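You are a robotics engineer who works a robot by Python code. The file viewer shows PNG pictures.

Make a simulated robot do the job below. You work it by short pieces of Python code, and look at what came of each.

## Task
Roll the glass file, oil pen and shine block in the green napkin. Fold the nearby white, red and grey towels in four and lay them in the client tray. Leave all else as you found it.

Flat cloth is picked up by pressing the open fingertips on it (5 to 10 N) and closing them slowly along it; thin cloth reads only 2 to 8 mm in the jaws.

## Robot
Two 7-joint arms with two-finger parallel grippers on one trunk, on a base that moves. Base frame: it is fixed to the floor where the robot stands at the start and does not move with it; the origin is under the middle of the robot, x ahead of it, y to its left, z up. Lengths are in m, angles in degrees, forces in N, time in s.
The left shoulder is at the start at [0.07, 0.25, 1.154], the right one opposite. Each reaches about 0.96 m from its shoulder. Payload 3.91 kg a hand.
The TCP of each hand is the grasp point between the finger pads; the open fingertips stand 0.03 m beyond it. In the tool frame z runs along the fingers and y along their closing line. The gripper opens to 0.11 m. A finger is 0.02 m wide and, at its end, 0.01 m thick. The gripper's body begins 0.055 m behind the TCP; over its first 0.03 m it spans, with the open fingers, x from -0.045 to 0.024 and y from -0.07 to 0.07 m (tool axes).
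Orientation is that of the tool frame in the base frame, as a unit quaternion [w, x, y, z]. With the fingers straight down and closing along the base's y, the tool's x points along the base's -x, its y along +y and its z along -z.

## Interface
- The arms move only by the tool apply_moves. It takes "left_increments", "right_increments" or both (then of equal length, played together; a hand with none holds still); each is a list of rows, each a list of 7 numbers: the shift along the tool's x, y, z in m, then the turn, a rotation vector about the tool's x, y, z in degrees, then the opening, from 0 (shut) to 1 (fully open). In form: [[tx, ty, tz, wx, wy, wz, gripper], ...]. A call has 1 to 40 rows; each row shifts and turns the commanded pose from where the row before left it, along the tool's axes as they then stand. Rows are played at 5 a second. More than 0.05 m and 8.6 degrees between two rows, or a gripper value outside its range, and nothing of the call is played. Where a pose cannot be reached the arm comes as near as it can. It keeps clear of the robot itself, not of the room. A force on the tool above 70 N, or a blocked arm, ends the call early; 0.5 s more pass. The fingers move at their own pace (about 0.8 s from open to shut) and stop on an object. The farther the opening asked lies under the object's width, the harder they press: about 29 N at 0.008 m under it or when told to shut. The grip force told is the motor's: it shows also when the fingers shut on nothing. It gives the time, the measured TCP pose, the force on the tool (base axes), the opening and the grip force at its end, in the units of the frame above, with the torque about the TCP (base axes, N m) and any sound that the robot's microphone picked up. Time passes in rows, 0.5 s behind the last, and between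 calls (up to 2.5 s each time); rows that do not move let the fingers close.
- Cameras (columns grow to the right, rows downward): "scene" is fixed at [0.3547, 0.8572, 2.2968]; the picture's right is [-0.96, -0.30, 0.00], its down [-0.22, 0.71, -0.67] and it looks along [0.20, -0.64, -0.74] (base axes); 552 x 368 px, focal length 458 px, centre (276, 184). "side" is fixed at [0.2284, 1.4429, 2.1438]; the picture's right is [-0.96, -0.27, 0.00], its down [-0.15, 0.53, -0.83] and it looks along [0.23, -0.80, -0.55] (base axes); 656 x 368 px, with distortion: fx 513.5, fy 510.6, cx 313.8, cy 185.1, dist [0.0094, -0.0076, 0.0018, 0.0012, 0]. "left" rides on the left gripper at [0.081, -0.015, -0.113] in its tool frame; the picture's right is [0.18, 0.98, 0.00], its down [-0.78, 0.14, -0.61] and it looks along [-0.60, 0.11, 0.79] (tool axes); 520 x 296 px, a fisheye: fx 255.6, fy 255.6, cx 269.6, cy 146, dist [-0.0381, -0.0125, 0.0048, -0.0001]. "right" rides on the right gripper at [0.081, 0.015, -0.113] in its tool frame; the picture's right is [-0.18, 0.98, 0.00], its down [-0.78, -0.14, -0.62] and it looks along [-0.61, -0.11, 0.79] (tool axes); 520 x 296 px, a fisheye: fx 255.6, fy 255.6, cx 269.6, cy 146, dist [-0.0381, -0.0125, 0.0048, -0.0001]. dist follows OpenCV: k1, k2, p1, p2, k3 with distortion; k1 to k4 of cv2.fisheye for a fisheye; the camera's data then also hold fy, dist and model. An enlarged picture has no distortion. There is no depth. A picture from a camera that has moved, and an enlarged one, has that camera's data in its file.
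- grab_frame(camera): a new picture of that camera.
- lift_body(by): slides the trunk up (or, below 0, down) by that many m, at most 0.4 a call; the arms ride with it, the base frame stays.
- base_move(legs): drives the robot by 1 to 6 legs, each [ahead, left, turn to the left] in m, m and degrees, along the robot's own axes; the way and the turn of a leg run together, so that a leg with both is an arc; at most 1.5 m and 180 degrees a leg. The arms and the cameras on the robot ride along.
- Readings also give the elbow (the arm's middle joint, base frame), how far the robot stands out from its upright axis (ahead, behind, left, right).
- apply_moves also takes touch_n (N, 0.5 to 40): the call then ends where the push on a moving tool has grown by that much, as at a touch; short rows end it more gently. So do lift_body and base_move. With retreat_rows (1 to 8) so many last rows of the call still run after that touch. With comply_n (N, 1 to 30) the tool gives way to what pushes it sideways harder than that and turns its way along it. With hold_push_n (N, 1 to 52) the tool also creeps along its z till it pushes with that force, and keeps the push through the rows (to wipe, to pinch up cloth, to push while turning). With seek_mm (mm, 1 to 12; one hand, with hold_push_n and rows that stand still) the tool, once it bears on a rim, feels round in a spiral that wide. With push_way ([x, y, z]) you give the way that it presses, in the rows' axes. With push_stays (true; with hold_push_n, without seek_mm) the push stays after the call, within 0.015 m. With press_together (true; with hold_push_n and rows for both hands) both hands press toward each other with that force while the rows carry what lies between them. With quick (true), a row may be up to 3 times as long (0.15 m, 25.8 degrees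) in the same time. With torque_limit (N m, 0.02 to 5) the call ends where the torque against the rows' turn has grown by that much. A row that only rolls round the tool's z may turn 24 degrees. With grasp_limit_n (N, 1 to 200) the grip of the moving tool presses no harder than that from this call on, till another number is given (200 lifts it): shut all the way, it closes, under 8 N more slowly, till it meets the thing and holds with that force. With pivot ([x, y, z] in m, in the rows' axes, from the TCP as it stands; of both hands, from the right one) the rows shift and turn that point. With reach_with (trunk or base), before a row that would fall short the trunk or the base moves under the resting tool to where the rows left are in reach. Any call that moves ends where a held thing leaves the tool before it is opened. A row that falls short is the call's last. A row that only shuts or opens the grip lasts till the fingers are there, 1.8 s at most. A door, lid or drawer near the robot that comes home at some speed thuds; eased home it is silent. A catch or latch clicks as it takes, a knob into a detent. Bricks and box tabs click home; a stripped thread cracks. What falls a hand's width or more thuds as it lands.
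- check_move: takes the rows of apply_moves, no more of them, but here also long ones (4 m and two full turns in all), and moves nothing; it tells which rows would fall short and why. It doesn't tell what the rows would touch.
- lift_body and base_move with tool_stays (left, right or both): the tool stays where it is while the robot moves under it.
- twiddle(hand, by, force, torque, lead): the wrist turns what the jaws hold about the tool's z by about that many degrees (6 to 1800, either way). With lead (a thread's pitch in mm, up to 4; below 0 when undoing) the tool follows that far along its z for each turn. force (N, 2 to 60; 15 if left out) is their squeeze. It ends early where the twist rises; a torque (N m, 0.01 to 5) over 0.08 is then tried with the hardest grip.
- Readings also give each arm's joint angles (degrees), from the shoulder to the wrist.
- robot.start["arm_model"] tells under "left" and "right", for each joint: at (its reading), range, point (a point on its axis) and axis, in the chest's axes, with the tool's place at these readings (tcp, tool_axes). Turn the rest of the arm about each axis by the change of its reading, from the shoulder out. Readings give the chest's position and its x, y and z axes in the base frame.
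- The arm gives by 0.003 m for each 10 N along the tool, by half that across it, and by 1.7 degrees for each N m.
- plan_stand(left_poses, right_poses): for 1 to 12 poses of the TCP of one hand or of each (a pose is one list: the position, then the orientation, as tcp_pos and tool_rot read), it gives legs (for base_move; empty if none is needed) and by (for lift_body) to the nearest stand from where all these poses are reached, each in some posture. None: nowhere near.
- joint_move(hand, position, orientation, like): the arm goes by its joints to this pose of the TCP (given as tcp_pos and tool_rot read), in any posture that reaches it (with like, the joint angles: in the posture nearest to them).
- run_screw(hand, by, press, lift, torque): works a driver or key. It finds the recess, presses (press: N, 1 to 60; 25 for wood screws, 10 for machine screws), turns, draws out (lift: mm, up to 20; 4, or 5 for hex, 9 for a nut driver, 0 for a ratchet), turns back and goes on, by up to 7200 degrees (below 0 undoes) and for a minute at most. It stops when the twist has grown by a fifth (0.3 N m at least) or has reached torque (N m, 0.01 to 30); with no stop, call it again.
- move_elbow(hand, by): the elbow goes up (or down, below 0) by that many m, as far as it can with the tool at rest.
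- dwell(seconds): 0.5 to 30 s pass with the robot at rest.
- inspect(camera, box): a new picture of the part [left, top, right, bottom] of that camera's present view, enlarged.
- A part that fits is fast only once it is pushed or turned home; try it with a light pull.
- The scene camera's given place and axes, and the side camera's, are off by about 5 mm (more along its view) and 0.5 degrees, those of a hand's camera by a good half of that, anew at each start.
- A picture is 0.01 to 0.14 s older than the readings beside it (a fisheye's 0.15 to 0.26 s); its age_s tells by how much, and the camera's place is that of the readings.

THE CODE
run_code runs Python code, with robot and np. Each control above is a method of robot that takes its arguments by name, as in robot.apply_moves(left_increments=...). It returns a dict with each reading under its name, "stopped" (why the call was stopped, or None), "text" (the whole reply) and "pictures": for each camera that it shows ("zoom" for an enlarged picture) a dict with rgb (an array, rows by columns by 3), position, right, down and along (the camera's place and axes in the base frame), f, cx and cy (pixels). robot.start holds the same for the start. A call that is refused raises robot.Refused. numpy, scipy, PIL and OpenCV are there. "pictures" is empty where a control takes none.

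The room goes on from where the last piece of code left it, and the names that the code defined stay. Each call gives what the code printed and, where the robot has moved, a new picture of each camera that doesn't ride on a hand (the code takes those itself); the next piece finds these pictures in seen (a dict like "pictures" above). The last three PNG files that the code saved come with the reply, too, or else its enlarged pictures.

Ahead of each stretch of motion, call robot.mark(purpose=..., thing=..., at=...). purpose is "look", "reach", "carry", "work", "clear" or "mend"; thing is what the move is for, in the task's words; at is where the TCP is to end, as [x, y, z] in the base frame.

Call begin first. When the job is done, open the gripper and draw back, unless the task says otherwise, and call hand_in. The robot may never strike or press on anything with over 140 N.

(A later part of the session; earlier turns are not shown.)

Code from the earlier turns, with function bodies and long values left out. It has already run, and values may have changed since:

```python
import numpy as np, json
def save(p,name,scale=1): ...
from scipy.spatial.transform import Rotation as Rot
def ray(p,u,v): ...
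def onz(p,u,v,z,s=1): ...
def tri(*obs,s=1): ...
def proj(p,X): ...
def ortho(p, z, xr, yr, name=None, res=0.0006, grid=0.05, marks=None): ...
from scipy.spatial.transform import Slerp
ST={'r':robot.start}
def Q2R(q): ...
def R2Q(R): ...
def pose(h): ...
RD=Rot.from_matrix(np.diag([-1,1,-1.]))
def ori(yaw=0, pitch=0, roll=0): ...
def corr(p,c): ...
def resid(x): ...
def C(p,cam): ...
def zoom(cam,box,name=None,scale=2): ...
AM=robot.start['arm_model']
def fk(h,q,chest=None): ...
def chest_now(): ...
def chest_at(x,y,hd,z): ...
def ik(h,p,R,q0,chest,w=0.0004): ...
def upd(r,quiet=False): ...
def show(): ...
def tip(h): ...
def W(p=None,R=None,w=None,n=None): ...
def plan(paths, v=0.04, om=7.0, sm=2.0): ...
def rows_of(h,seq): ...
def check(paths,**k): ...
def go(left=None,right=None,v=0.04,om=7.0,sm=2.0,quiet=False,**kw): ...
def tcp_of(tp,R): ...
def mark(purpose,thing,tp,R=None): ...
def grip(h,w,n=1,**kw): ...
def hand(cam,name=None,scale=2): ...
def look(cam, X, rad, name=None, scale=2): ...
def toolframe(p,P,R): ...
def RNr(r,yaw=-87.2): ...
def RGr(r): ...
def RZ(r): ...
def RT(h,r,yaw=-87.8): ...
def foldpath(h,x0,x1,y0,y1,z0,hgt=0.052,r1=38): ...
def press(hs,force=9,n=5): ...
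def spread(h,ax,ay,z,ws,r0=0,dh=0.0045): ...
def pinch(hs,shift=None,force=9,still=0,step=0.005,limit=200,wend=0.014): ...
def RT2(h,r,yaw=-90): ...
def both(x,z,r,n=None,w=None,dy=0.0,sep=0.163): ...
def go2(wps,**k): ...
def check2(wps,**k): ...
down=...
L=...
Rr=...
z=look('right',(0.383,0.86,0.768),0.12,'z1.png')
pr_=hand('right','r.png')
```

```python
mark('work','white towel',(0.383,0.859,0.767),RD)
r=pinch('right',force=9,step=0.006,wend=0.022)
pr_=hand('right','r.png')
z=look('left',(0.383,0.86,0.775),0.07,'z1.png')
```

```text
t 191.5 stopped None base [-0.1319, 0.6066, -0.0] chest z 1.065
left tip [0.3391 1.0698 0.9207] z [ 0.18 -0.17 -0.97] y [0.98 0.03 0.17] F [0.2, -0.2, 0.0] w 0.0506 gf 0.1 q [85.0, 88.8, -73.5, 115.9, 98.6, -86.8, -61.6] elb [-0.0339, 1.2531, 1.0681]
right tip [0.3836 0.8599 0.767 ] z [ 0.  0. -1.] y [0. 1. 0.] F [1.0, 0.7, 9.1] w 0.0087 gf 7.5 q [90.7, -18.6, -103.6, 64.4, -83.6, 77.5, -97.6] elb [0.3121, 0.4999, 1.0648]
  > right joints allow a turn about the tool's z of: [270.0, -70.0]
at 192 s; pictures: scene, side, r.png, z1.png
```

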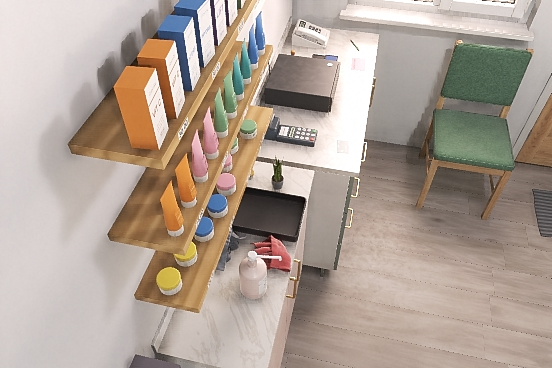

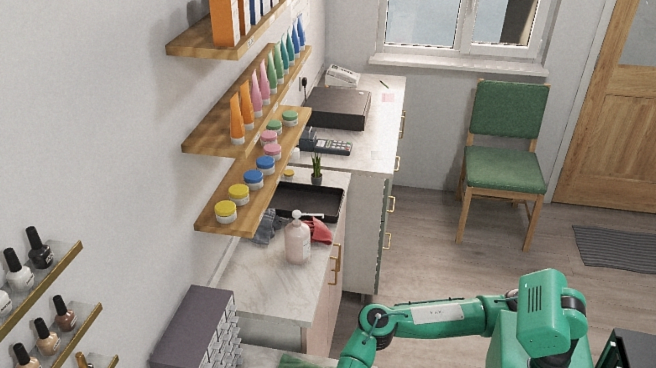

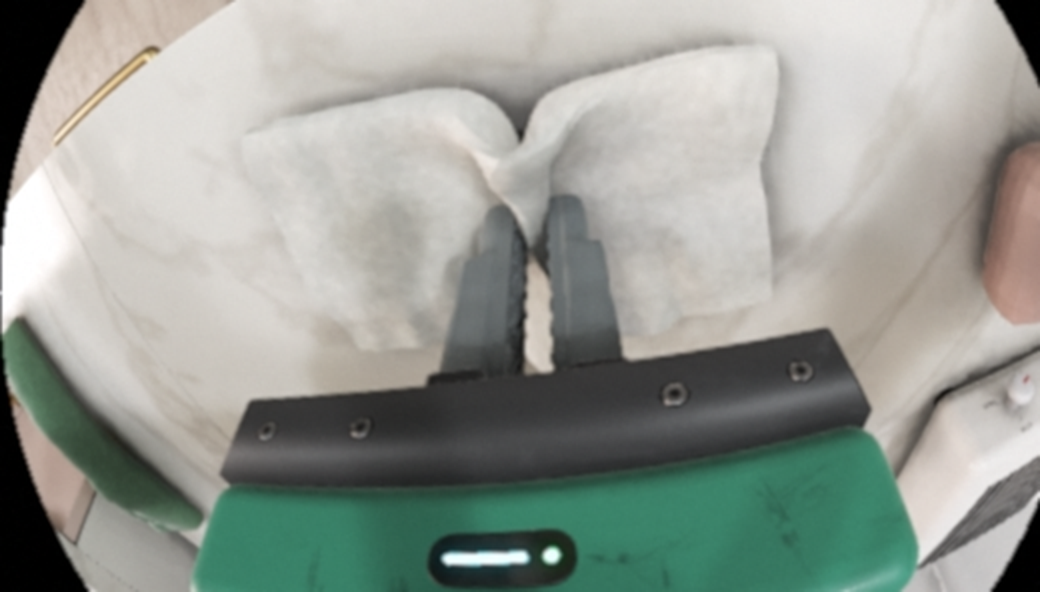

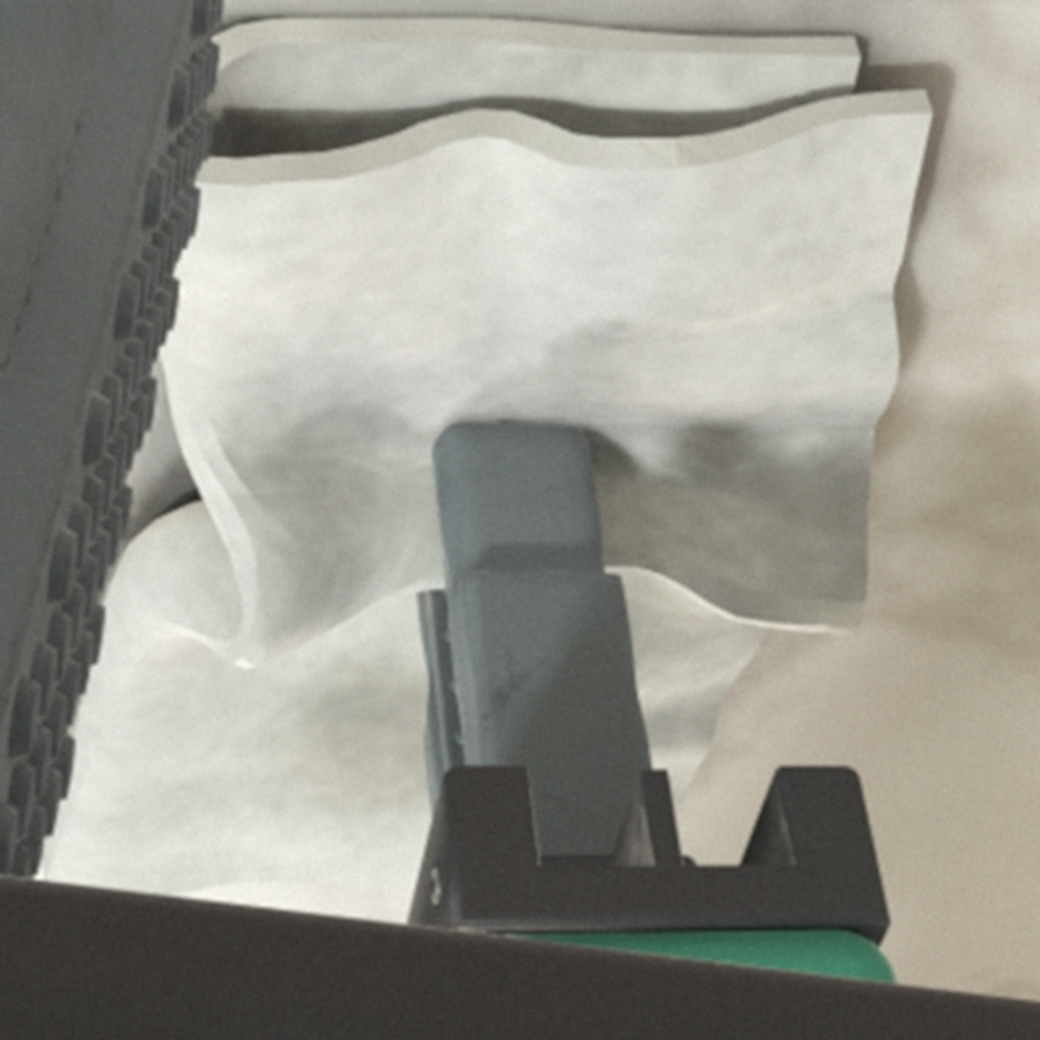

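```python
mark('work','white towel',(0.383,0.85,0.885),RD)
r=go(right=[W((0.3835,0.86,0.80),n=2),W((0.383,0.85,0.885),n=4)])
pr_=hand('right','r.png')
z=look('left',(0.383,0.85,0.82),0.09,'z1.png')
z=look('right',(0.383,0.85,0.84),0.07,'z2.png')
```

```text
t 193.4 stopped None base [-0.1319, 0.6066, -0.0] chest z 1.0647
left tip [0.3393 1.0699 0.9205] z [ 0.17 -0.17 -0.97] y [0.98 0.03 0.17] F [-0.1, -0.2, -0.1] w 0.0506 gf 0.1 q [85.0, 88.8, -73.5, 115.9, 98.6, -86.8, -61.6] elb [-0.0349, 1.253, 1.0679]
right tip [0.3833 0.8497 0.8822] z [ 0.  0. -1.] y [0. 1. 0.] F [0.1, 0.0, -0.5] w 0.0079 gf 5.5 q [99.8, -15.8, -95.8, 67.7, -78.2, 85.6, -97.3] elb [0.3129, 0.482, 1.128]
  > right joints allow a turn about the tool's z of: [270.0, -70.0]
at 195 s; pictures: scene, side, r.png, z1.png, z2.png
```

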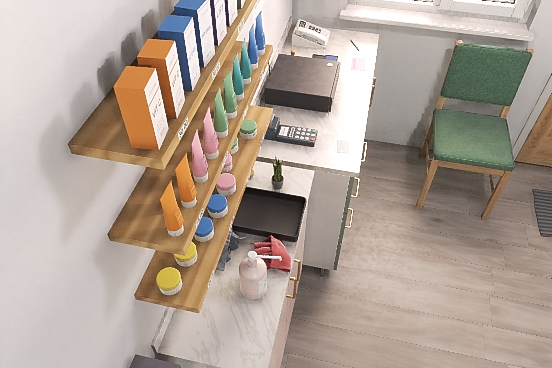

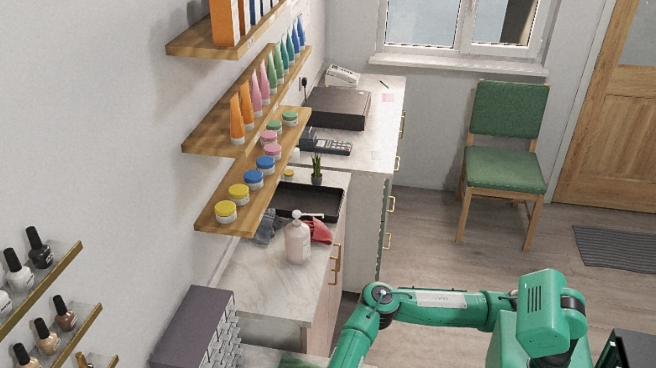

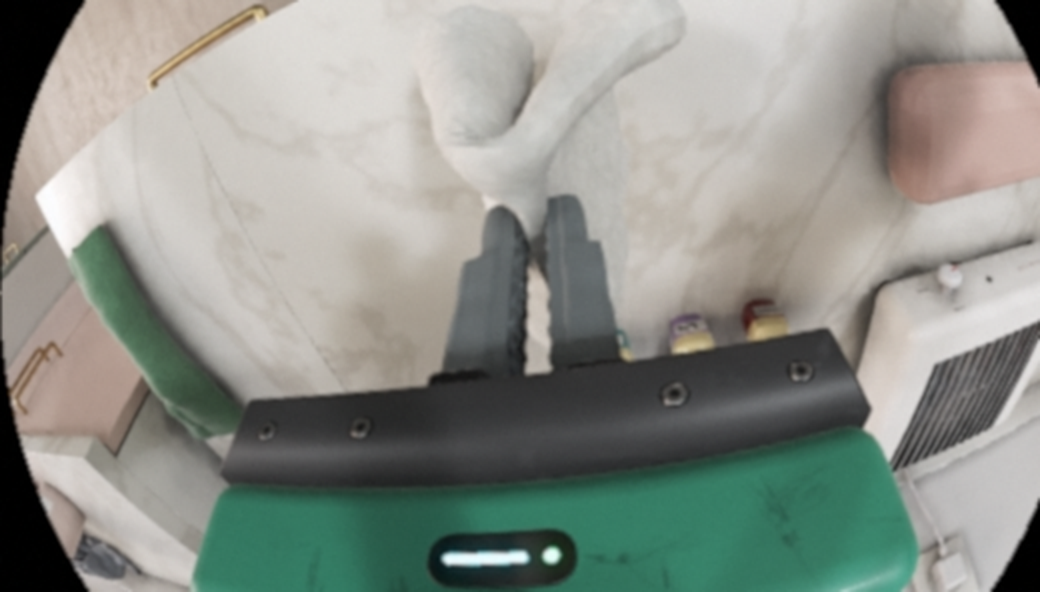

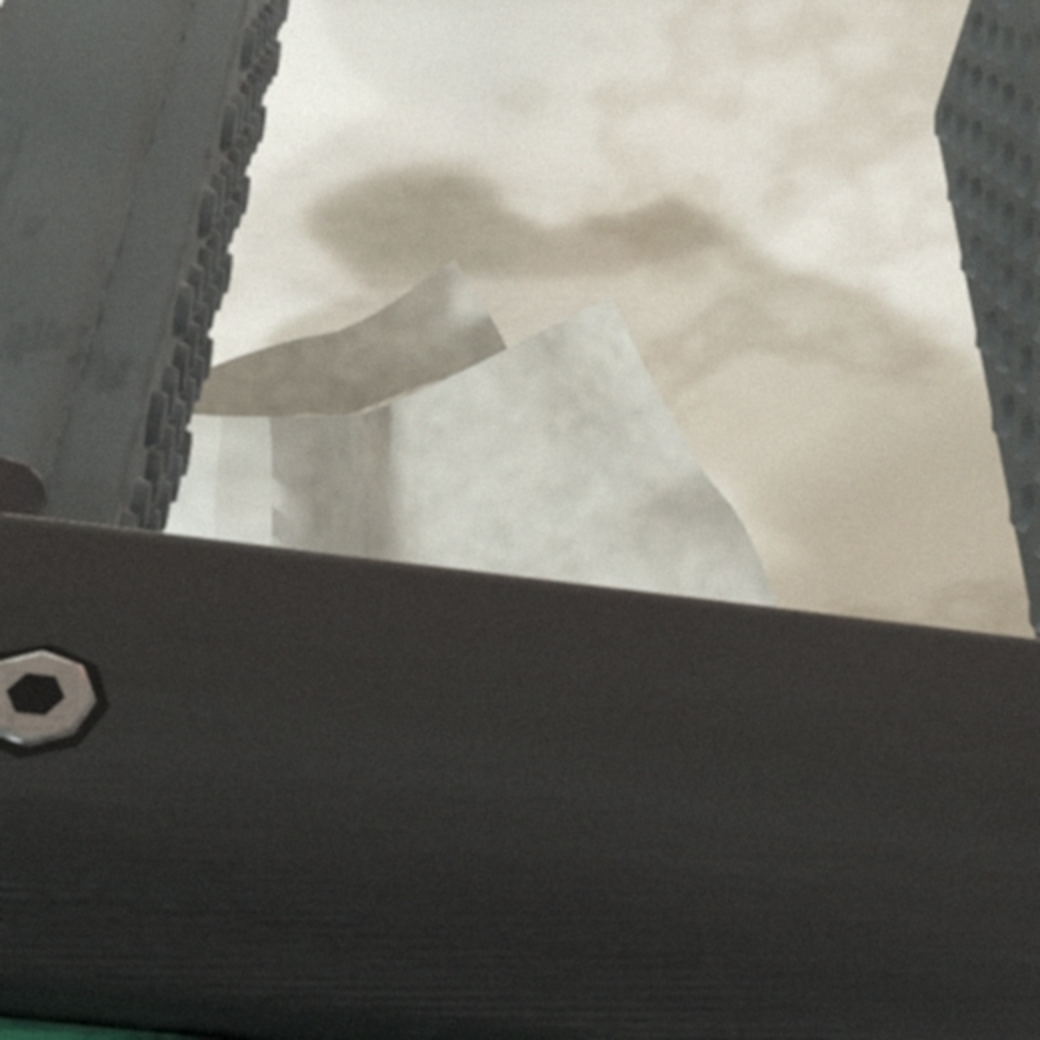

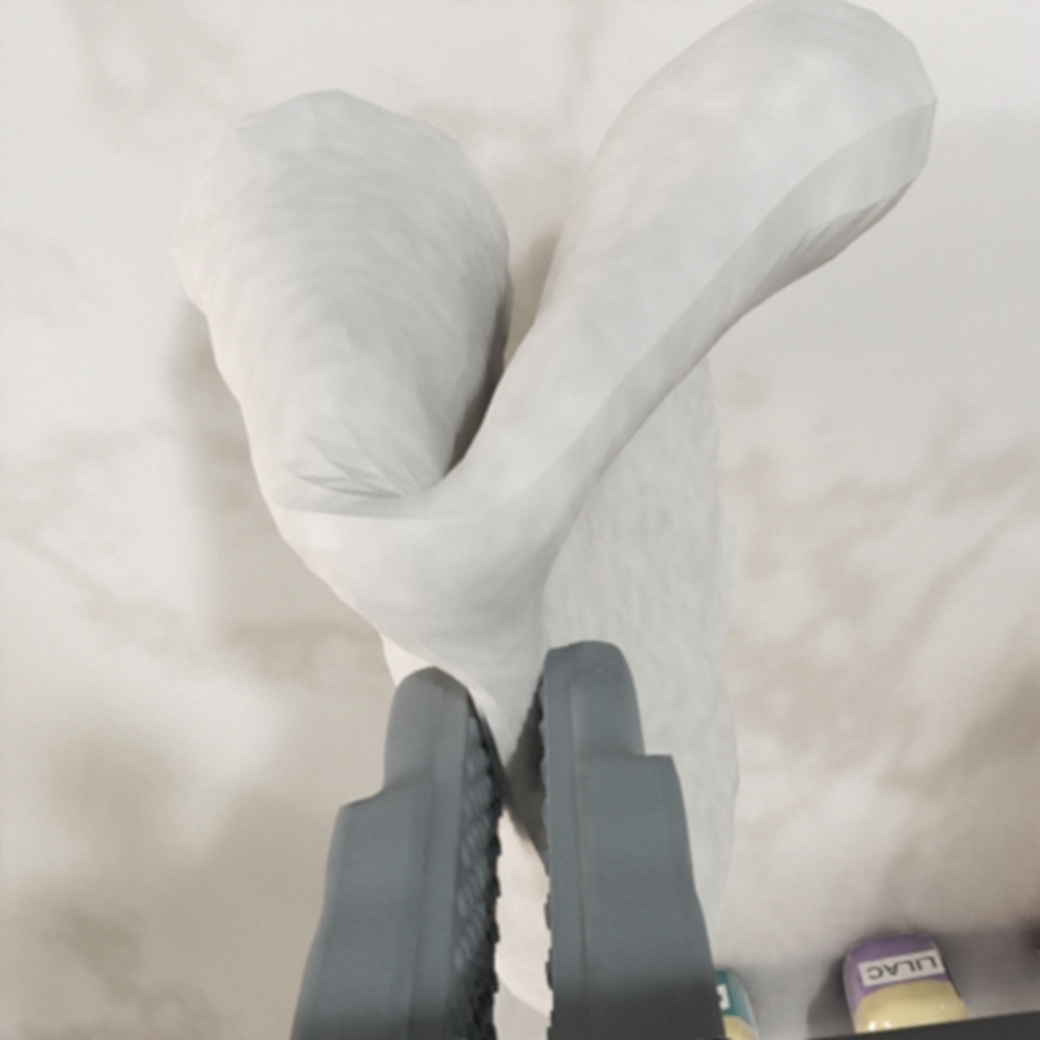

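```python
pl_=hand('left','l.png')
zl=look('left',(0.383,0.87,0.79),0.11,'z1.png')
for u,v in ((455,262),(612,303)):
    o,d=ray(z if False else zl,u/2,v/2)
print(zl['position'])
for zz in (0.765,0.78,0.80):
    print(zz,[onz(pl_,u,v,zz,2) for u,v in ((505,325),(545,330))])
zr=look('right',(0.383,0.86,0.80),0.13,'z2.png')
```

```text
[0.3005 1.1727 1.0428]
0.765 [array([0.3832, 0.8139, 0.765 ]), array([0.4219, 0.8072, 0.765 ])]
0.78 [array([0.3787, 0.8333, 0.78  ]), array([0.4154, 0.827 , 0.78  ])]
0.8 [array([0.3728, 0.8591, 0.8   ]), array([0.4066, 0.8533, 0.8   ])]
at 195 s; pictures: l.png, z1.png, z2.png
```

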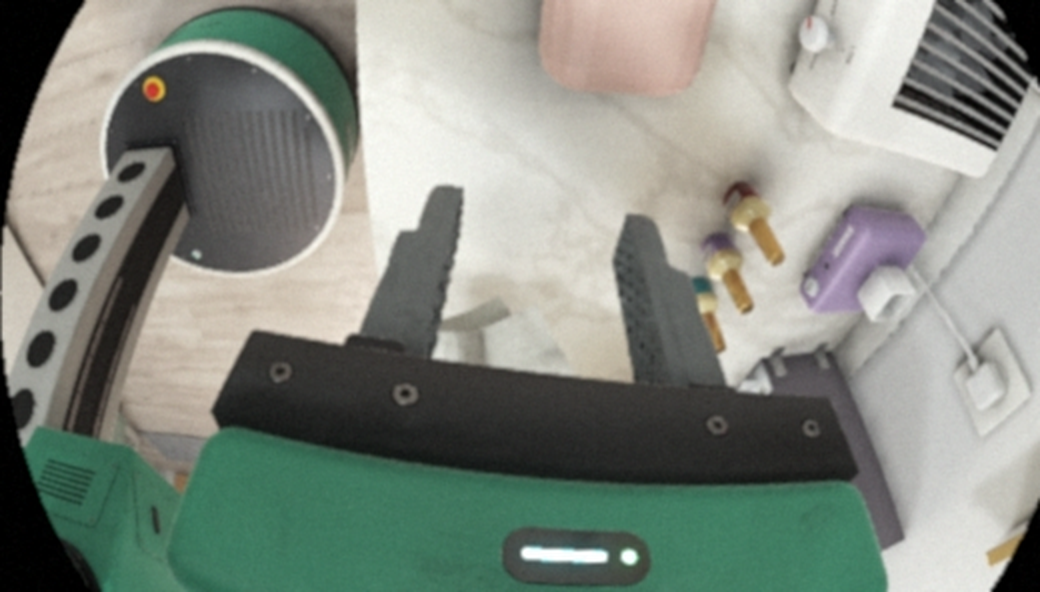

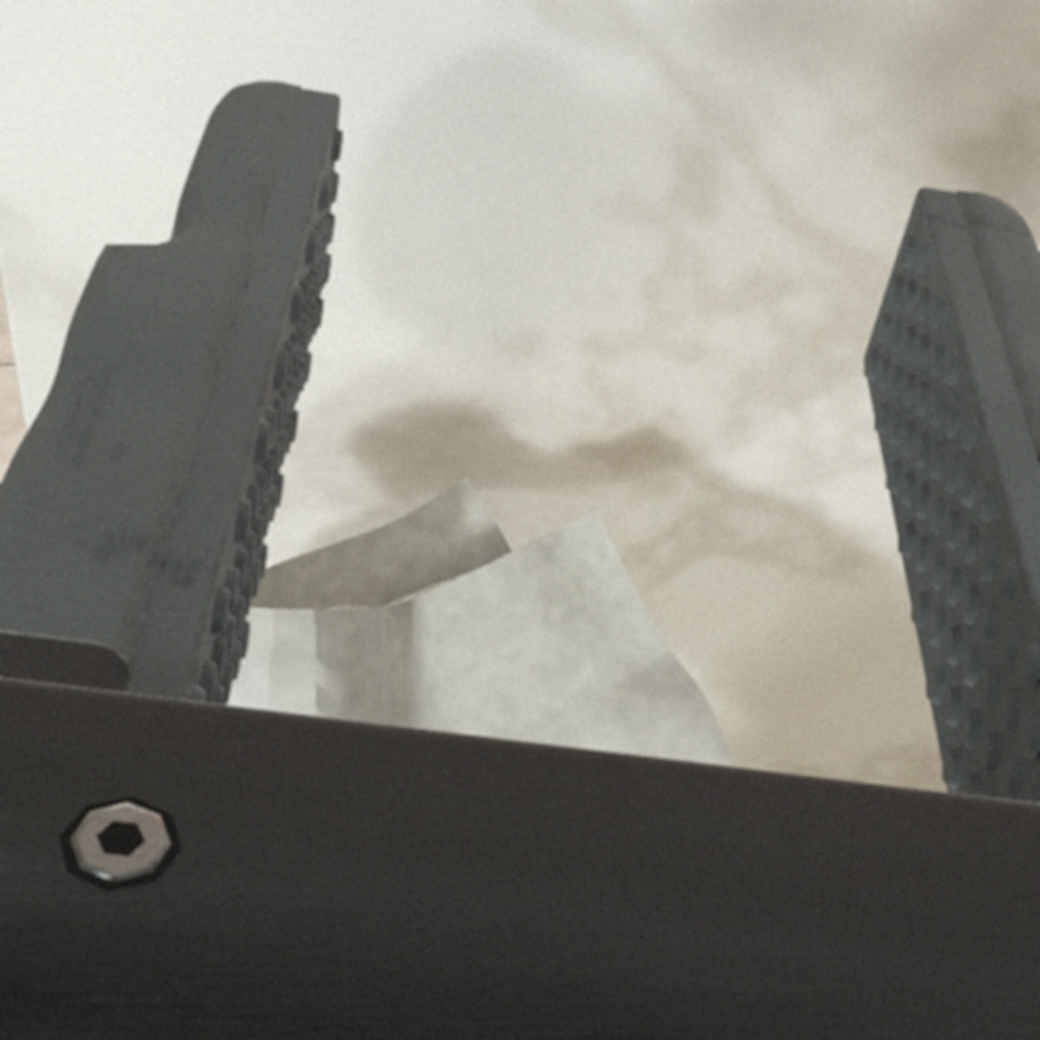

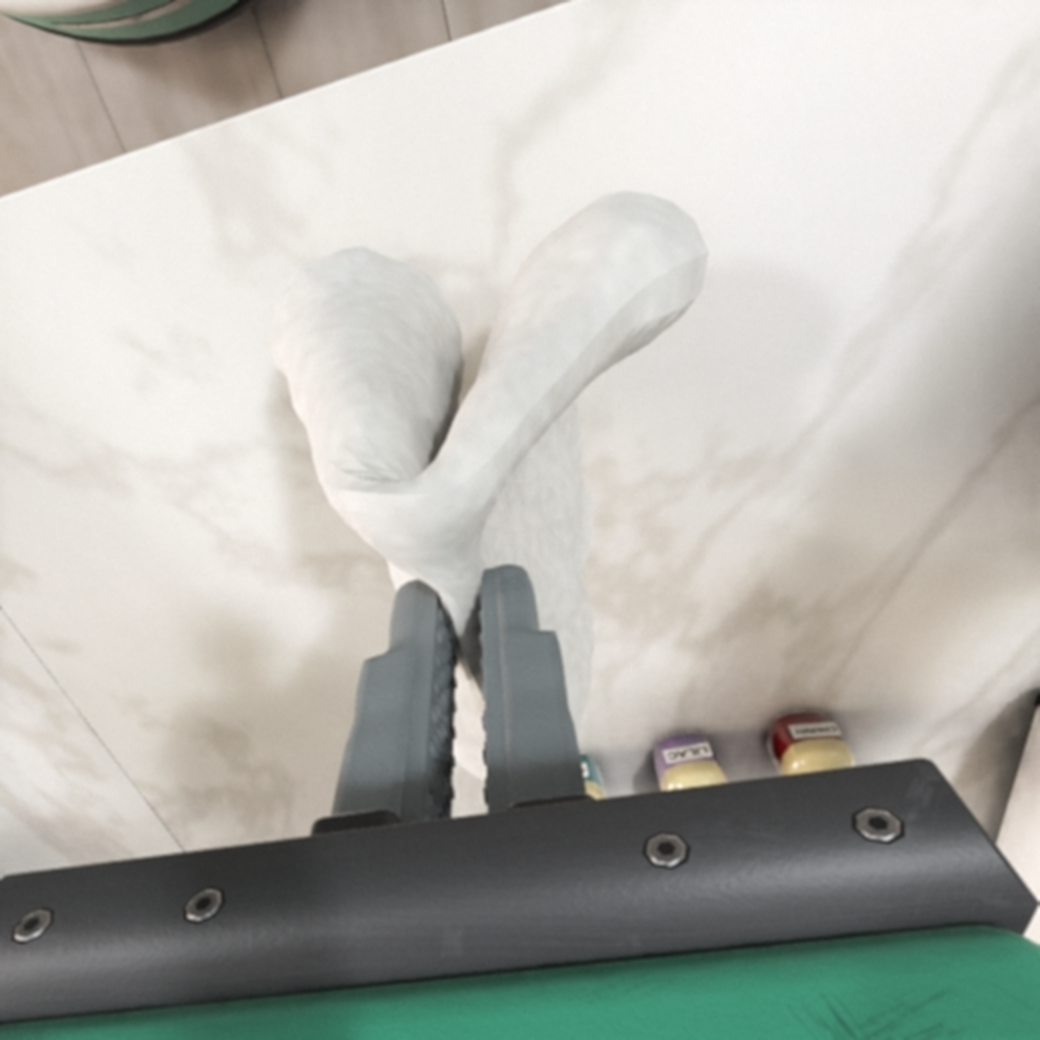

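```python
Rv=ori(-80,42,0)
L=[W((0.345,1.03,0.925),Rv,0.09)]
check({'left':L})
mark('look','white towel',(0.345,1.03,0.925),Rv)
r=go(left=L)
pl_=hand('left','l.png')
zl=look('left',(0.383,0.85,0.825),0.085,'z1.png')
```

```text
7 rows: every row is in reach
t 196.8 stopped None base [-0.1319, 0.6066, -0.0] chest z 1.0648
left tip [0.3451 1.03   0.9254] z [ 0.12 -0.66 -0.74] y [0.98 0.17 0.01] F [0.3, -0.3, 0.1] w 0.0907 gf 0.0 q [79.4, 90.5, -75.5, 106.4, 129.5, -75.5, -68.1] elb [-0.0459, 1.254, 1.067]
right tip [0.3836 0.8497 0.8815] z [ 0.  0. -1.] y [0. 1. 0.] F [0.1, 0.0, -0.3] w 0.0079 gf 5.5 q [99.7, -15.8, -95.9, 67.7, -78.2, 85.5, -97.3] elb [0.313, 0.482, 1.1269]
  > left joints allow a turn about the tool's z of: [100.0, -240.0]
at 197 s; pictures: scene, side, l.png, z1.png
```

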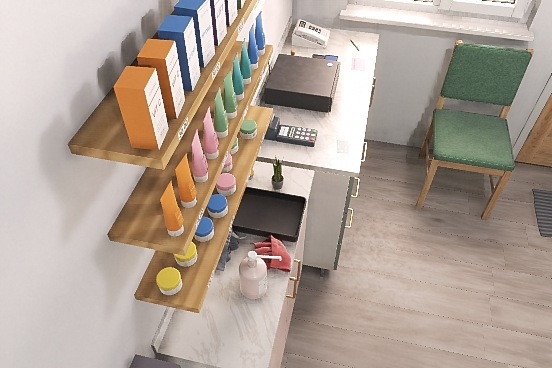

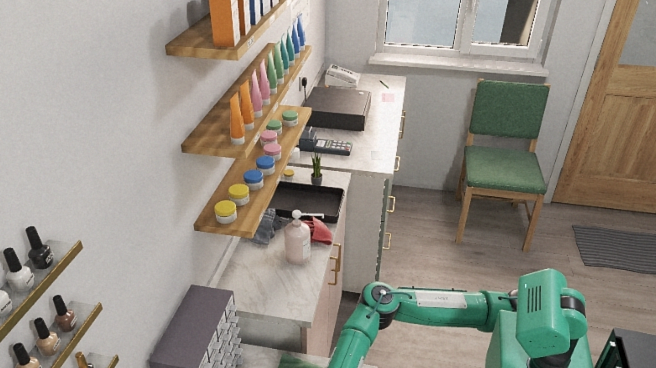

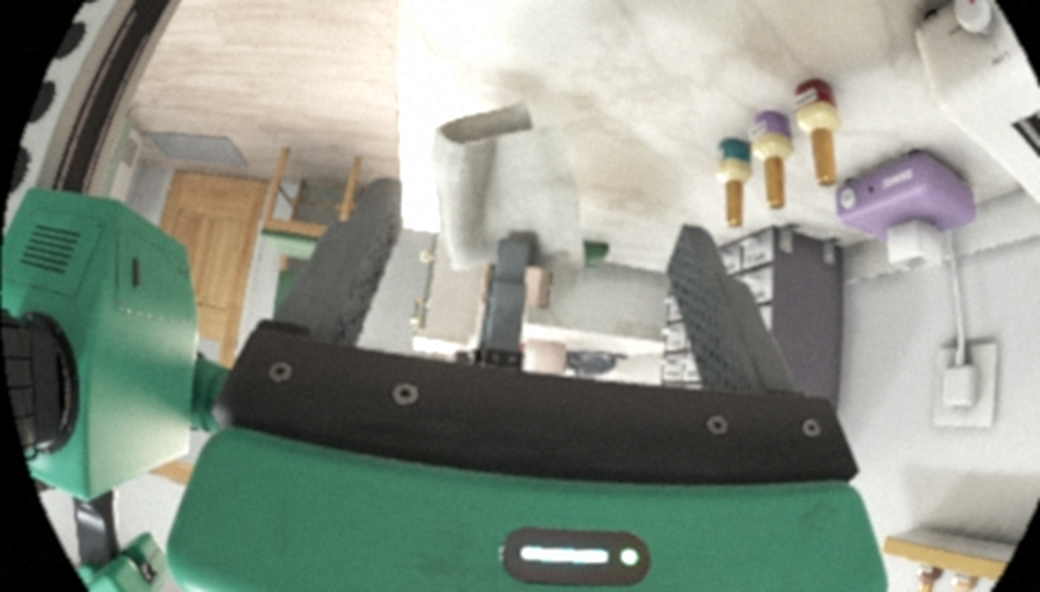

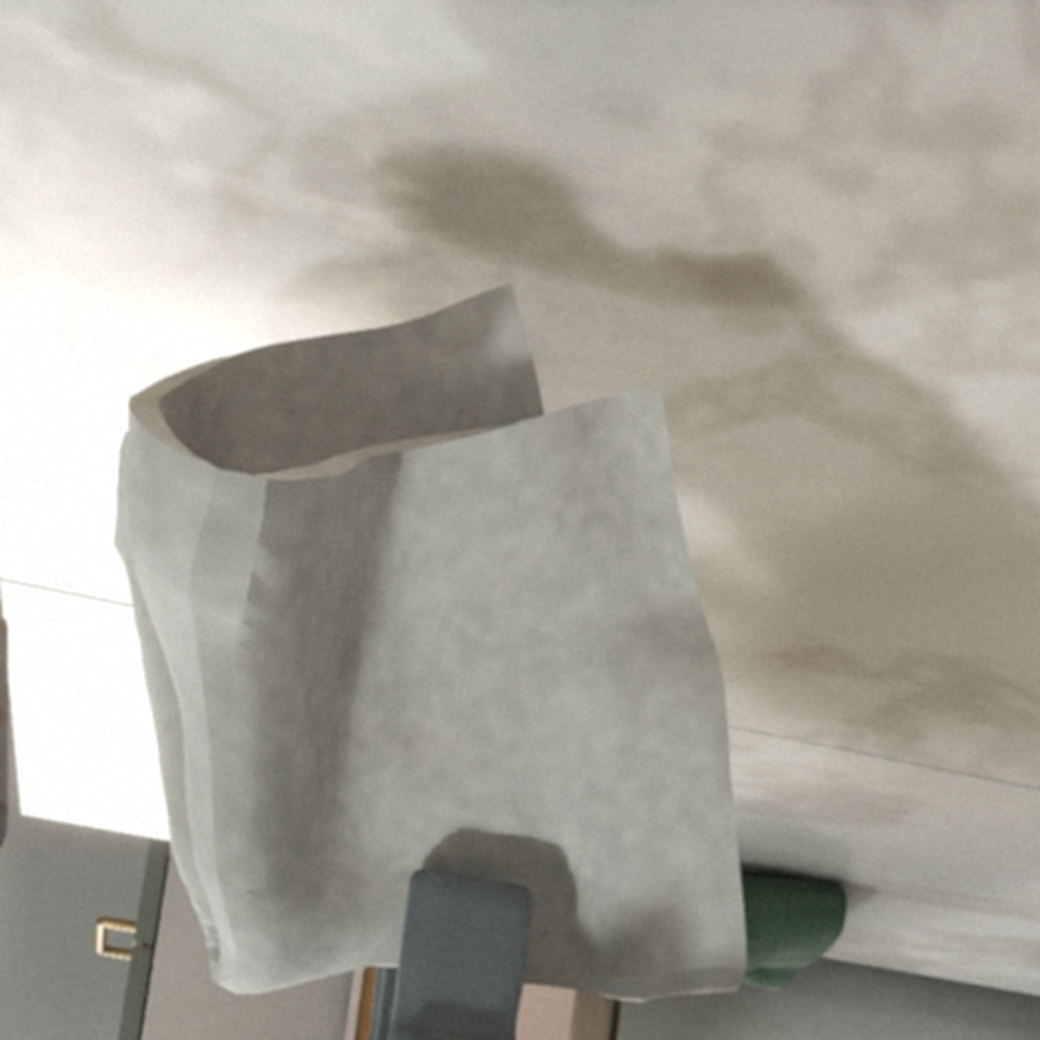

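```python
print(AM['right']['range'],AM['left']['range'])
qr=ST['r']['right_joints'] if 'right_joints' in ST['r'] else None
print([k for k in ST['r'].keys()])
zs=look('scene',(0.73,-0.15,0.89),0.17,'z1.png')
zd=look('side',(0.73,-0.15,0.89),0.17,'z2.png')
```

```text
[[-66.0, 170.0], [-23.0, 147.0], [-147.0, 147.0], [2.0, 144.0], [-164.0, 164.0], [-115.0, 115.0], [-172.0, 172.0]] [[-66.0, 170.0], [-23.0, 147.0], [-147.0, 147.0], [2.0, 144.0], [-164.0, 164.0], [-115.0, 115.0], [-172.0, 172.0]]
['stopped', 'text', 't', 'left_tcp_pos', 'left_tool_rot', 'left_wrist_force', 'left_wrist_torque', 'left_gripper_width', 'left_gripper_force', 'left_joint angles', 'left_elbow', 'right_tcp_pos', 'right_tool_rot', 'right_wrist_force', 'right_wrist_torque', 'right_gripper_width', 'right_gripper_force', 'right_joint angles', 'right_elbow', 'trunk travel left (down, up)', 'robot x, y, heading', 'stands out', 'chest position', 'chest axes', 'pictures', 'arm_model', "left joints allow a turn about the tool's z of", "right joints allow a turn about the tool's z of", 'left_mean force', 'right_mean force', 'stopped in row 6 (left hand)', 'stopped in row 3 (left hand)', 'stopped in row 5 (left hand)', 'stopped in row 4 (left hand)', 'left hand out of reach, approached as far as the arm can']
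at 197 s; pictures: z1.png, z2.png
```

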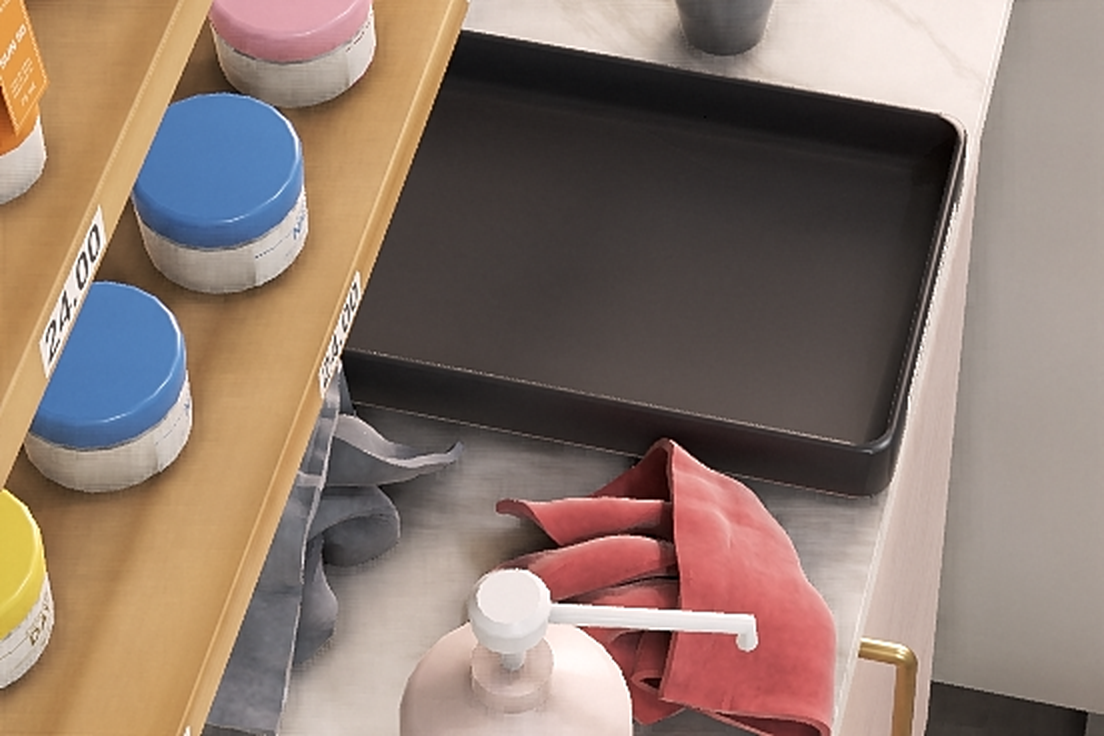

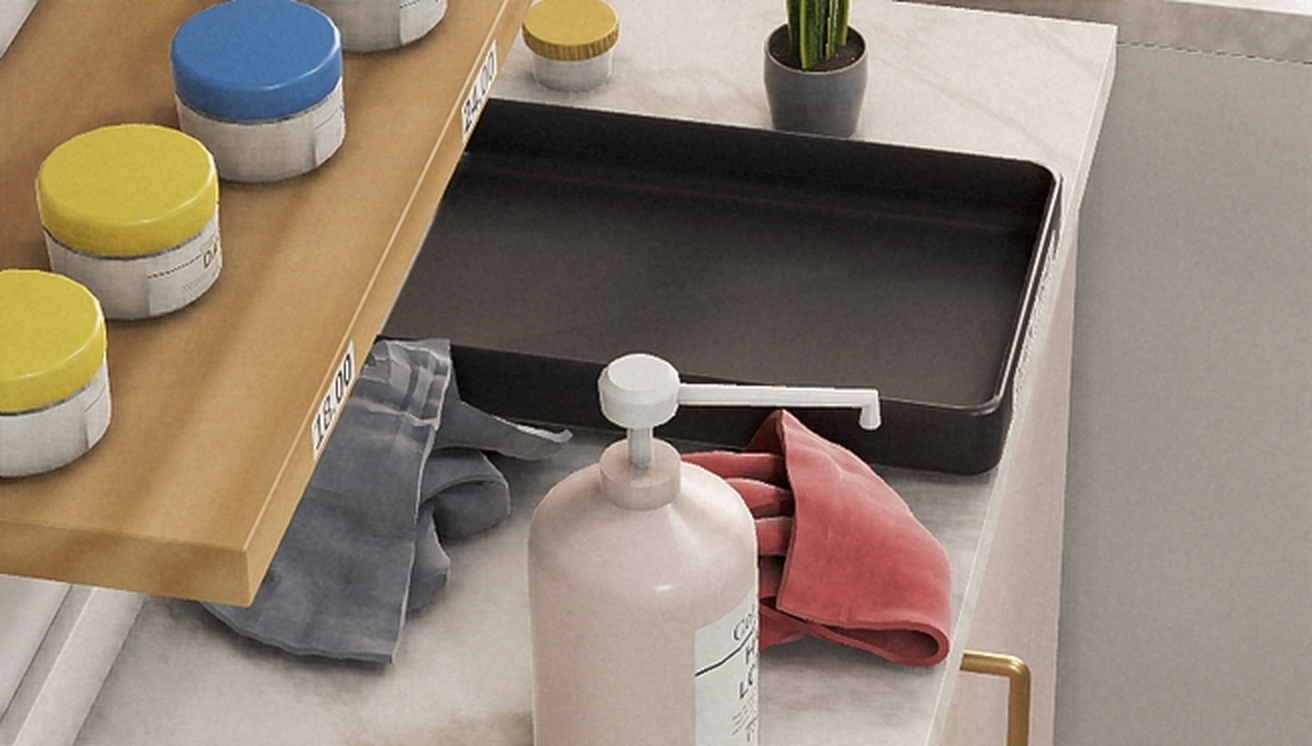

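```python
def seq_ik(h,poses,q0,chest,steps=4,pr=True):
    q=np.array(q0,float);prev=None;out=[]
    for nm,tp,R in poses:
        tp=np.array(tp,float)
        if prev is not None:
            sl=Slerp([0,1],Rot.concatenate([prev[1],R]))
            for s in np.linspace(0,1,steps+1)[1:-1]:
                Ri=sl(s);q,e,a,el=ik(h,np.array(tcp_of(prev[0]*(1-s)+tp*s,Ri)),Ri,q,chest)
        q,e,a,el=ik(h,np.array(tcp_of(tp,R)),R,q,chest);prev=(tp,R);out.append(q)
        if pr: print('  %-10s'%nm,q.astype(int),e,a,el)
    return out
qR=ST['r']['right_joint angles'];qL=ST['r']['left_joint angles']
print(fk('right',qR,chest_now())[2][:2], ST['r']['trunk travel left (down, up)'],ST['r']['stands out'])
for st in [(-0.04,0.27,20),(-0.06,0.30,10)]:
    ch=chest_at(*st,1.085);Rb=Rot.from_euler('z',st[2],degrees=True)
    rel=np.array([0.515,0.243,0]);p0=Rb.apply(rel)+[st[0],st[1],0.95]
    print(st)
    seq_ik('right',[('start',p0,ori(st[2])),('carry',(0.42,0.1,1.03),ori(-40,0,0)),('front',(0.55,-0.2,1.03),ori(-86,0,35)),('trayfar',(0.84,-0.21,0.98),ori(-86,0,45)),('traylay',(0.76,-0.22,0.90),ori(-86,0,45)),('back',(0.6,-0.1,1.0),ori(-86,0,20)),('tab1',(0.45,0.35,1.05),ori(-88,-6,10)),('tab2',(0.55,0.60,0.96),ori(-88,-6,10)),('tab3',(0.35,0.60,0.78),ori(-88,-6,42)),('tab4',(0.40,0.70,0.77),ori(0,0,0))],qR,ch)
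    rel=np.array([0.477,0.423,0]);p0=Rb.apply(rel)+[st[0],st[1],0.945]
    seq_ik('left',[('start',p0,ori(-80+st[2],42,0)),('air',(0.5,0.45,1.05),ori(-80,80,0)),('tab2',(0.55,0.78,0.96),ori(-88,6,10)),('tab3',(0.35,0.78,0.78),ori(-88,6,42))],qL,ch)
```

```text
[[-0.0606  0.4314  1.0654]
 [-0.0605  0.3558  1.0656]] [-0.5, 0.44] [0.56, 0.29, 0.72, 0.32]
(-0.04, 0.27, 20)
  start      [103 -16 -93  65 -76  89 -99] 0.0 0.0 [0.412 0.307 1.17 ]
  carry      [120  72 -92 132 -65 103 -58] 0.0 0.0 [ 0.355 -0.253  1.156]
  front      [ 123  112  -91  118 -100   89  -70] 0.0 0.0 [ 0.137 -0.336  1.013]
  trayfar    [ 110   81 -107   74  -96   50  -78] 0.0 0.0 [ 0.321 -0.283  1.109]
  traylay    [ 107   93 -111   90 -105   43  -71] 0.0 0.0 [ 0.246 -0.32   1.077]
  back       [116  93 -96 113 -95  93 -55] 0.0 0.0 [ 0.249 -0.319  1.083]
  tab1       [117  35 -91 116 -75  89  10] 0.0 0.0 [ 0.469 -0.039  1.237]
  tab2       [104   0 -97  68 -84  82  -4] 0.0 0.0 [0.47  0.208 1.178]
  tab3       [  98  -20 -118   95 -118   87   53] 0.0 0.0 [0.402 0.328 1.131]
  tab4       [  87  -21 -103   51  -85   79  -87] 0.0 0.0 [0.397 0.336 1.06 ]
  start      [ 79  90 -76 105 129 -76 -68] 0.0 0.0 [-0.177  0.91   1.087]
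  air        [ 76  39 -70  97 146 -49 -65] 0.0 0.0 [0.155 0.857 1.015]
  tab2       [101  41 -95  74 100 -83 -75] 0.0 0.0 [0.147 0.865 1.144]
  tab3       [  78   81 -102  124   50  -33  -44] 0.0 0.0 [-0.122  0.922  1.066]
(-0.06, 0.3, 10)
  start      [103 -16 -93  65 -76  89 -99] 0.0 0.0 [0.392 0.258 1.17 ]
  carry      [117  62 -93 123 -68 100 -67] 0.0 0.0 [ 0.294 -0.241  1.178]
  front      [116  96 -94 109 -97  78 -71] 0.0 0.0 [ 0.103 -0.333  1.074]
  trayfar    [ 99  61 -97  57 -88  48 -88] 0.0 0.0 [ 0.315 -0.236  1.115]
  traylay    [  95   75 -101   77  -96   40  -77] 0.0 0.0 [ 0.241 -0.289  1.092]
  back       [110  77 -96 102 -93  86 -59] 0.0 0.0 [ 0.22  -0.297  1.121]
  tab1       [114  28 -90 109 -76  87   0] 0.0 0.0 [ 0.407 -0.043  1.236]
  tab2       [103 -10 -96  57 -83  82 -14] 0.0 0.0 [0.411 0.22  1.171]
  tab3       [  95  -23 -115   94 -124   86   46] 0.0 0.0 [0.377 0.297 1.111]
  tab4       [  78  -23  -90   55 -102   83  -91] 0.0177 4.8 [0.368 0.298 1.01 ]
  start      [ 79  90 -76 105 129 -76 -68] 0.0 0.0 [-0.084  0.954  1.087]
  air        [ 75  50 -70 103 146 -43 -63] 0.0 0.0 [0.177 0.891 1.024]
  tab2       [100  53 -92  83  97 -85 -68] 0.0 0.0 [0.158 0.905 1.131]
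  tab3       [  80   92 -107  130   40  -34  -34] 0.0 0.0 [-0.103  0.952  1.08 ]
at 197 s; pictures: none, as the robot has not moved
```

```python
def leg_to(x,y,hd):
    x0,y0,h0=ST['r']['robot x, y, heading'];d=Rot.from_euler('z',-h0,degrees=True).apply([x-x0,y-y0,0])[:2];th=np.radians(hd-h0)
    if abs(th)<1e-3: return [float(d[0]),float(d[1]),0.0]
    s,c=np.sin(th)/th,(1-np.cos(th))/th;a=np.linalg.solve([[s,-c],[c,s]],d);return [float(a[0]),float(a[1]),float(hd-h0)]
lg=leg_to(-0.05,0.33,25);print(lg)
mark('carry','white towel',(0.60,-0.22,1.04),ori(-86,0,42))
r=robot.base_move(legs=[lg]);upd(r)
P=[W((0.35,0.62,1.0),ori(12,0,0)),W((0.41,0.30,1.06),ori(-20,0,5)),W((0.43,0.0,1.06),ori(-52,0,18)),W((0.50,-0.17,1.05),ori(-76,0,32)),W((0.60,-0.22,1.04),ori(-86,0,42))]
c=check({'right':P},v=0.045)
```

```text
[0.020251715579837595, -0.29006542528349466, 25.0]
t 199.2 stopped None base [-0.049, 0.3225, 24.9] chest z 1.0647
left tip [0.2028 0.912  0.9258] z [ 0.39 -0.55 -0.74] y [0.82 0.57 0.01] F [0.2, 0.0, 0.3] w 0.0907 gf 0.1 q [79.4, 90.5, -75.5, 106.5, 129.5, -75.5, -68.1] elb [-0.2461, 0.9499, 1.067]
right tip [0.3137 0.7649 0.882 ] z [-0.  0. -1.] y [-0.42  0.91  0.  ] F [0.1, 0.3, -0.1] w 0.0078 gf 5.0 q [99.8, -15.8, -95.8, 67.7, -78.2, 85.5, -97.2] elb [0.4051, 0.403, 1.128]
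27 rows: every row is in reach
at 200 s; pictures: scene, side
```

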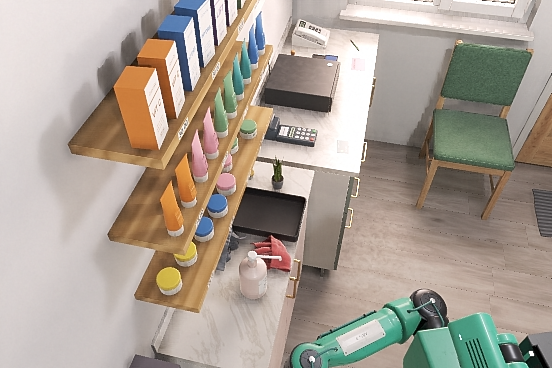

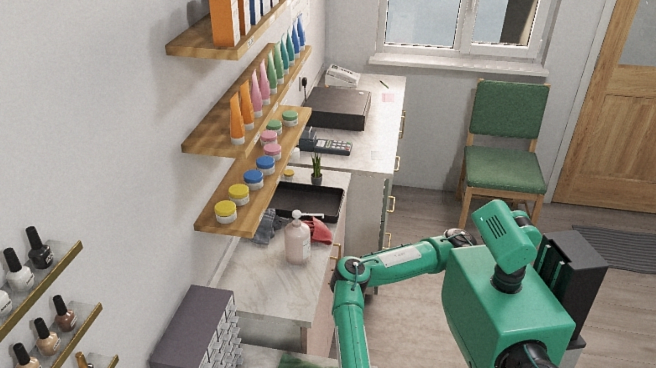

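```python
def segd(P0,P1,Q0,Q1):
    s=np.linspace(0,1,25)[:,None];A=P0+(P1-P0)*s;B=np.array(Q0)+(np.array(Q1)-np.array(Q0))*s
    return np.min(np.linalg.norm(A[:,None]-B[None],axis=2))
OBS={'nozzle':((0.571,0.075,1.08),(0.662,0.095,1.085),0.015),'lotion':((0.662,0.095,0.9),(0.662,0.095,1.0),0.045),'shelf':((0.71,0.37,1.19),(0.77,-0.48,1.19),0.015),'plant':((0.721,-0.38,0.9),(0.721,-0.38,1.04),0.025)}
def hand_pts(tp,R):
    # rough hull of the hand: (tool x, y, z from the tip), radius
    pts=[((0,0,-0.005),.012),((0,0,-0.05),.018)]+[((x,y,z),.012) for x in(-0.038,0.014) for y in(-0.047,0,0.047) for z in(-0.097,-0.14)]+[((0.085,y,-0.145),.03) for y in(-0.015,0.015)]+[((0,0,-0.18),.04),((0,0,-0.22),.04)]
    return [(tp+R.apply(p),r) for p,r in pts]
def clear(h,wps,chest=None,v=0.045,om=7,every=2,q0=None):
    chest=chest or chest_now();seq=plan({h:wps},v,om)[h];q=np.array(q0 if q0 is not None else ST['r'][h+'_joint angles'],float);best={};lo,hi=np.array(AM[h]['range']).T;mm=999
    for i,(p,R,g) in enumerate(seq):
        if i%every and i<len(seq)-1: continue
        q,e,a,el=ik(h,p,R,q,chest);t,T,Pj,_=fk(h,q,chest);mm=min(mm,np.min(np.minimum(q-lo,hi-q)))
        for k,(A,B,rr) in OBS.items():
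            ds={'upper':segd(Pj[1],Pj[3],A,B)-rr-0.06,'fore':segd(Pj[3],Pj[5],A,B)-rr-0.05,'hand':min(segd(c,c,A,B)-rr-r_ for c,r_ in hand_pts(p+R.apply([0,0,.03]),R))}
            m=min(ds,key=ds.get)
            if k not in best or ds[m]<best[k][0]: best[k]=(round(ds[m],3),m,i,el)
    print('end q',q,'joint margin',mm);[print('  ',k,v_) for k,v_ in best.items()]
clear('right',P)
P2=[W((0.33,0.62,1.02),ori(12,0,0)),W((0.38,0.30,1.10),ori(-20,0,5)),W((0.43,0.0,1.08),ori(-52,0,18)),W((0.50,-0.17,1.05),ori(-76,0,32)),W((0.60,-0.22,1.04),ori(-86,0,42))]
clear('right',P2)
```

```text
end q [ 128.  116.  -88.  103. -103.   88.  -86.] joint margin 1.0
   nozzle (np.float64(0.084), 'upper', 8, array([0.49 , 0.097, 1.215]))
   lotion (np.float64(0.171), 'upper', 8, array([0.49 , 0.097, 1.215]))
   shelf (np.float64(0.16), 'hand', 26, array([ 0.166, -0.257,  0.971]))
   plant (np.float64(0.165), 'hand', 26, array([ 0.166, -0.257,  0.971]))
end q [ 124.  116.  -86.  103. -101.   86.  -86.] joint margin 0.0
   nozzle (np.float64(0.108), 'upper', 10, array([0.473, 0.033, 1.229]))
   lotion (np.float64(0.191), 'upper', 8, array([0.484, 0.125, 1.232]))
   shelf (np.float64(0.16), 'hand', 27, array([ 0.159, -0.26 ,  0.98 ]))
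   plant (np.float64(0.165), 'hand', 27, array([ 0.159, -0.26 ,  0.98 ]))
at 200 s; pictures: none, as the robot has not moved
```

```python
P2=[W((0.35,0.62,1.01),ori(12,0,0)),W((0.42,0.30,1.08),ori(-20,-8,10)),W((0.44,0.0,1.07),ori(-52,-8,28)),W((0.52,-0.17,1.05),ori(-76,-4,40)),W((0.62,-0.22,1.04),ori(-86,0,45))]
clear('right',P2);c=check({'right':P2},v=0.045)
if 'every row' in c['text']:
    mark('carry','white towel',(0.62,-0.22,1.04),ori(-86,0,45))
    r=go(right=P2,v=0.045,sm=3)
    pr_=hand('right','r.png')
    zs=look('scene',(0.66,-0.2,0.96),0.14,'z1.png')
    zd=look('side',(0.66,-0.2,0.96),0.14,'z2.png')
```

```text
end q [ 123.  115.  -87.  102. -102.   80.  -86.] joint margin 8.0
   nozzle (np.float64(0.081), 'upper', 8, array([0.493, 0.102, 1.21 ]))
   lotion (np.float64(0.167), 'upper', 8, array([0.493, 0.102, 1.21 ]))
   shelf (np.float64(0.146), 'hand', 27, array([ 0.162, -0.26 ,  0.985]))
   plant (np.float64(0.154), 'hand', 27, array([ 0.162, -0.26 ,  0.985]))
28 rows: every row is in reach
t 207.2 stopped None base [-0.049, 0.3225, 24.9] chest z 1.0658
left tip [0.2029 0.911  0.9262] z [ 0.39 -0.55 -0.74] y [0.82 0.57 0.01] F [0.1, 0.0, -0.2] w 0.0907 gf 0.1 q [79.2, 90.3, -75.7, 106.0, 129.6, -75.5, -68.5] elb [-0.245, 0.9509, 1.068]
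right tip [ 0.618  -0.2216  1.0383] z [ 0.7   0.05 -0.71] y [0.71 0.05 0.71] F [-0.1, 0.6, 0.2] w 0.0047 gf 28.9 q [118.7, 115.7, -84.3, 102.5, -99.9, 78.6, -85.6] elb [0.153, -0.264, 0.9931]
  > right joints allow a turn about the tool's z of: [260.0, -80.0]
at 208 s; pictures: scene, side, r.png, z1.png, z2.png
```

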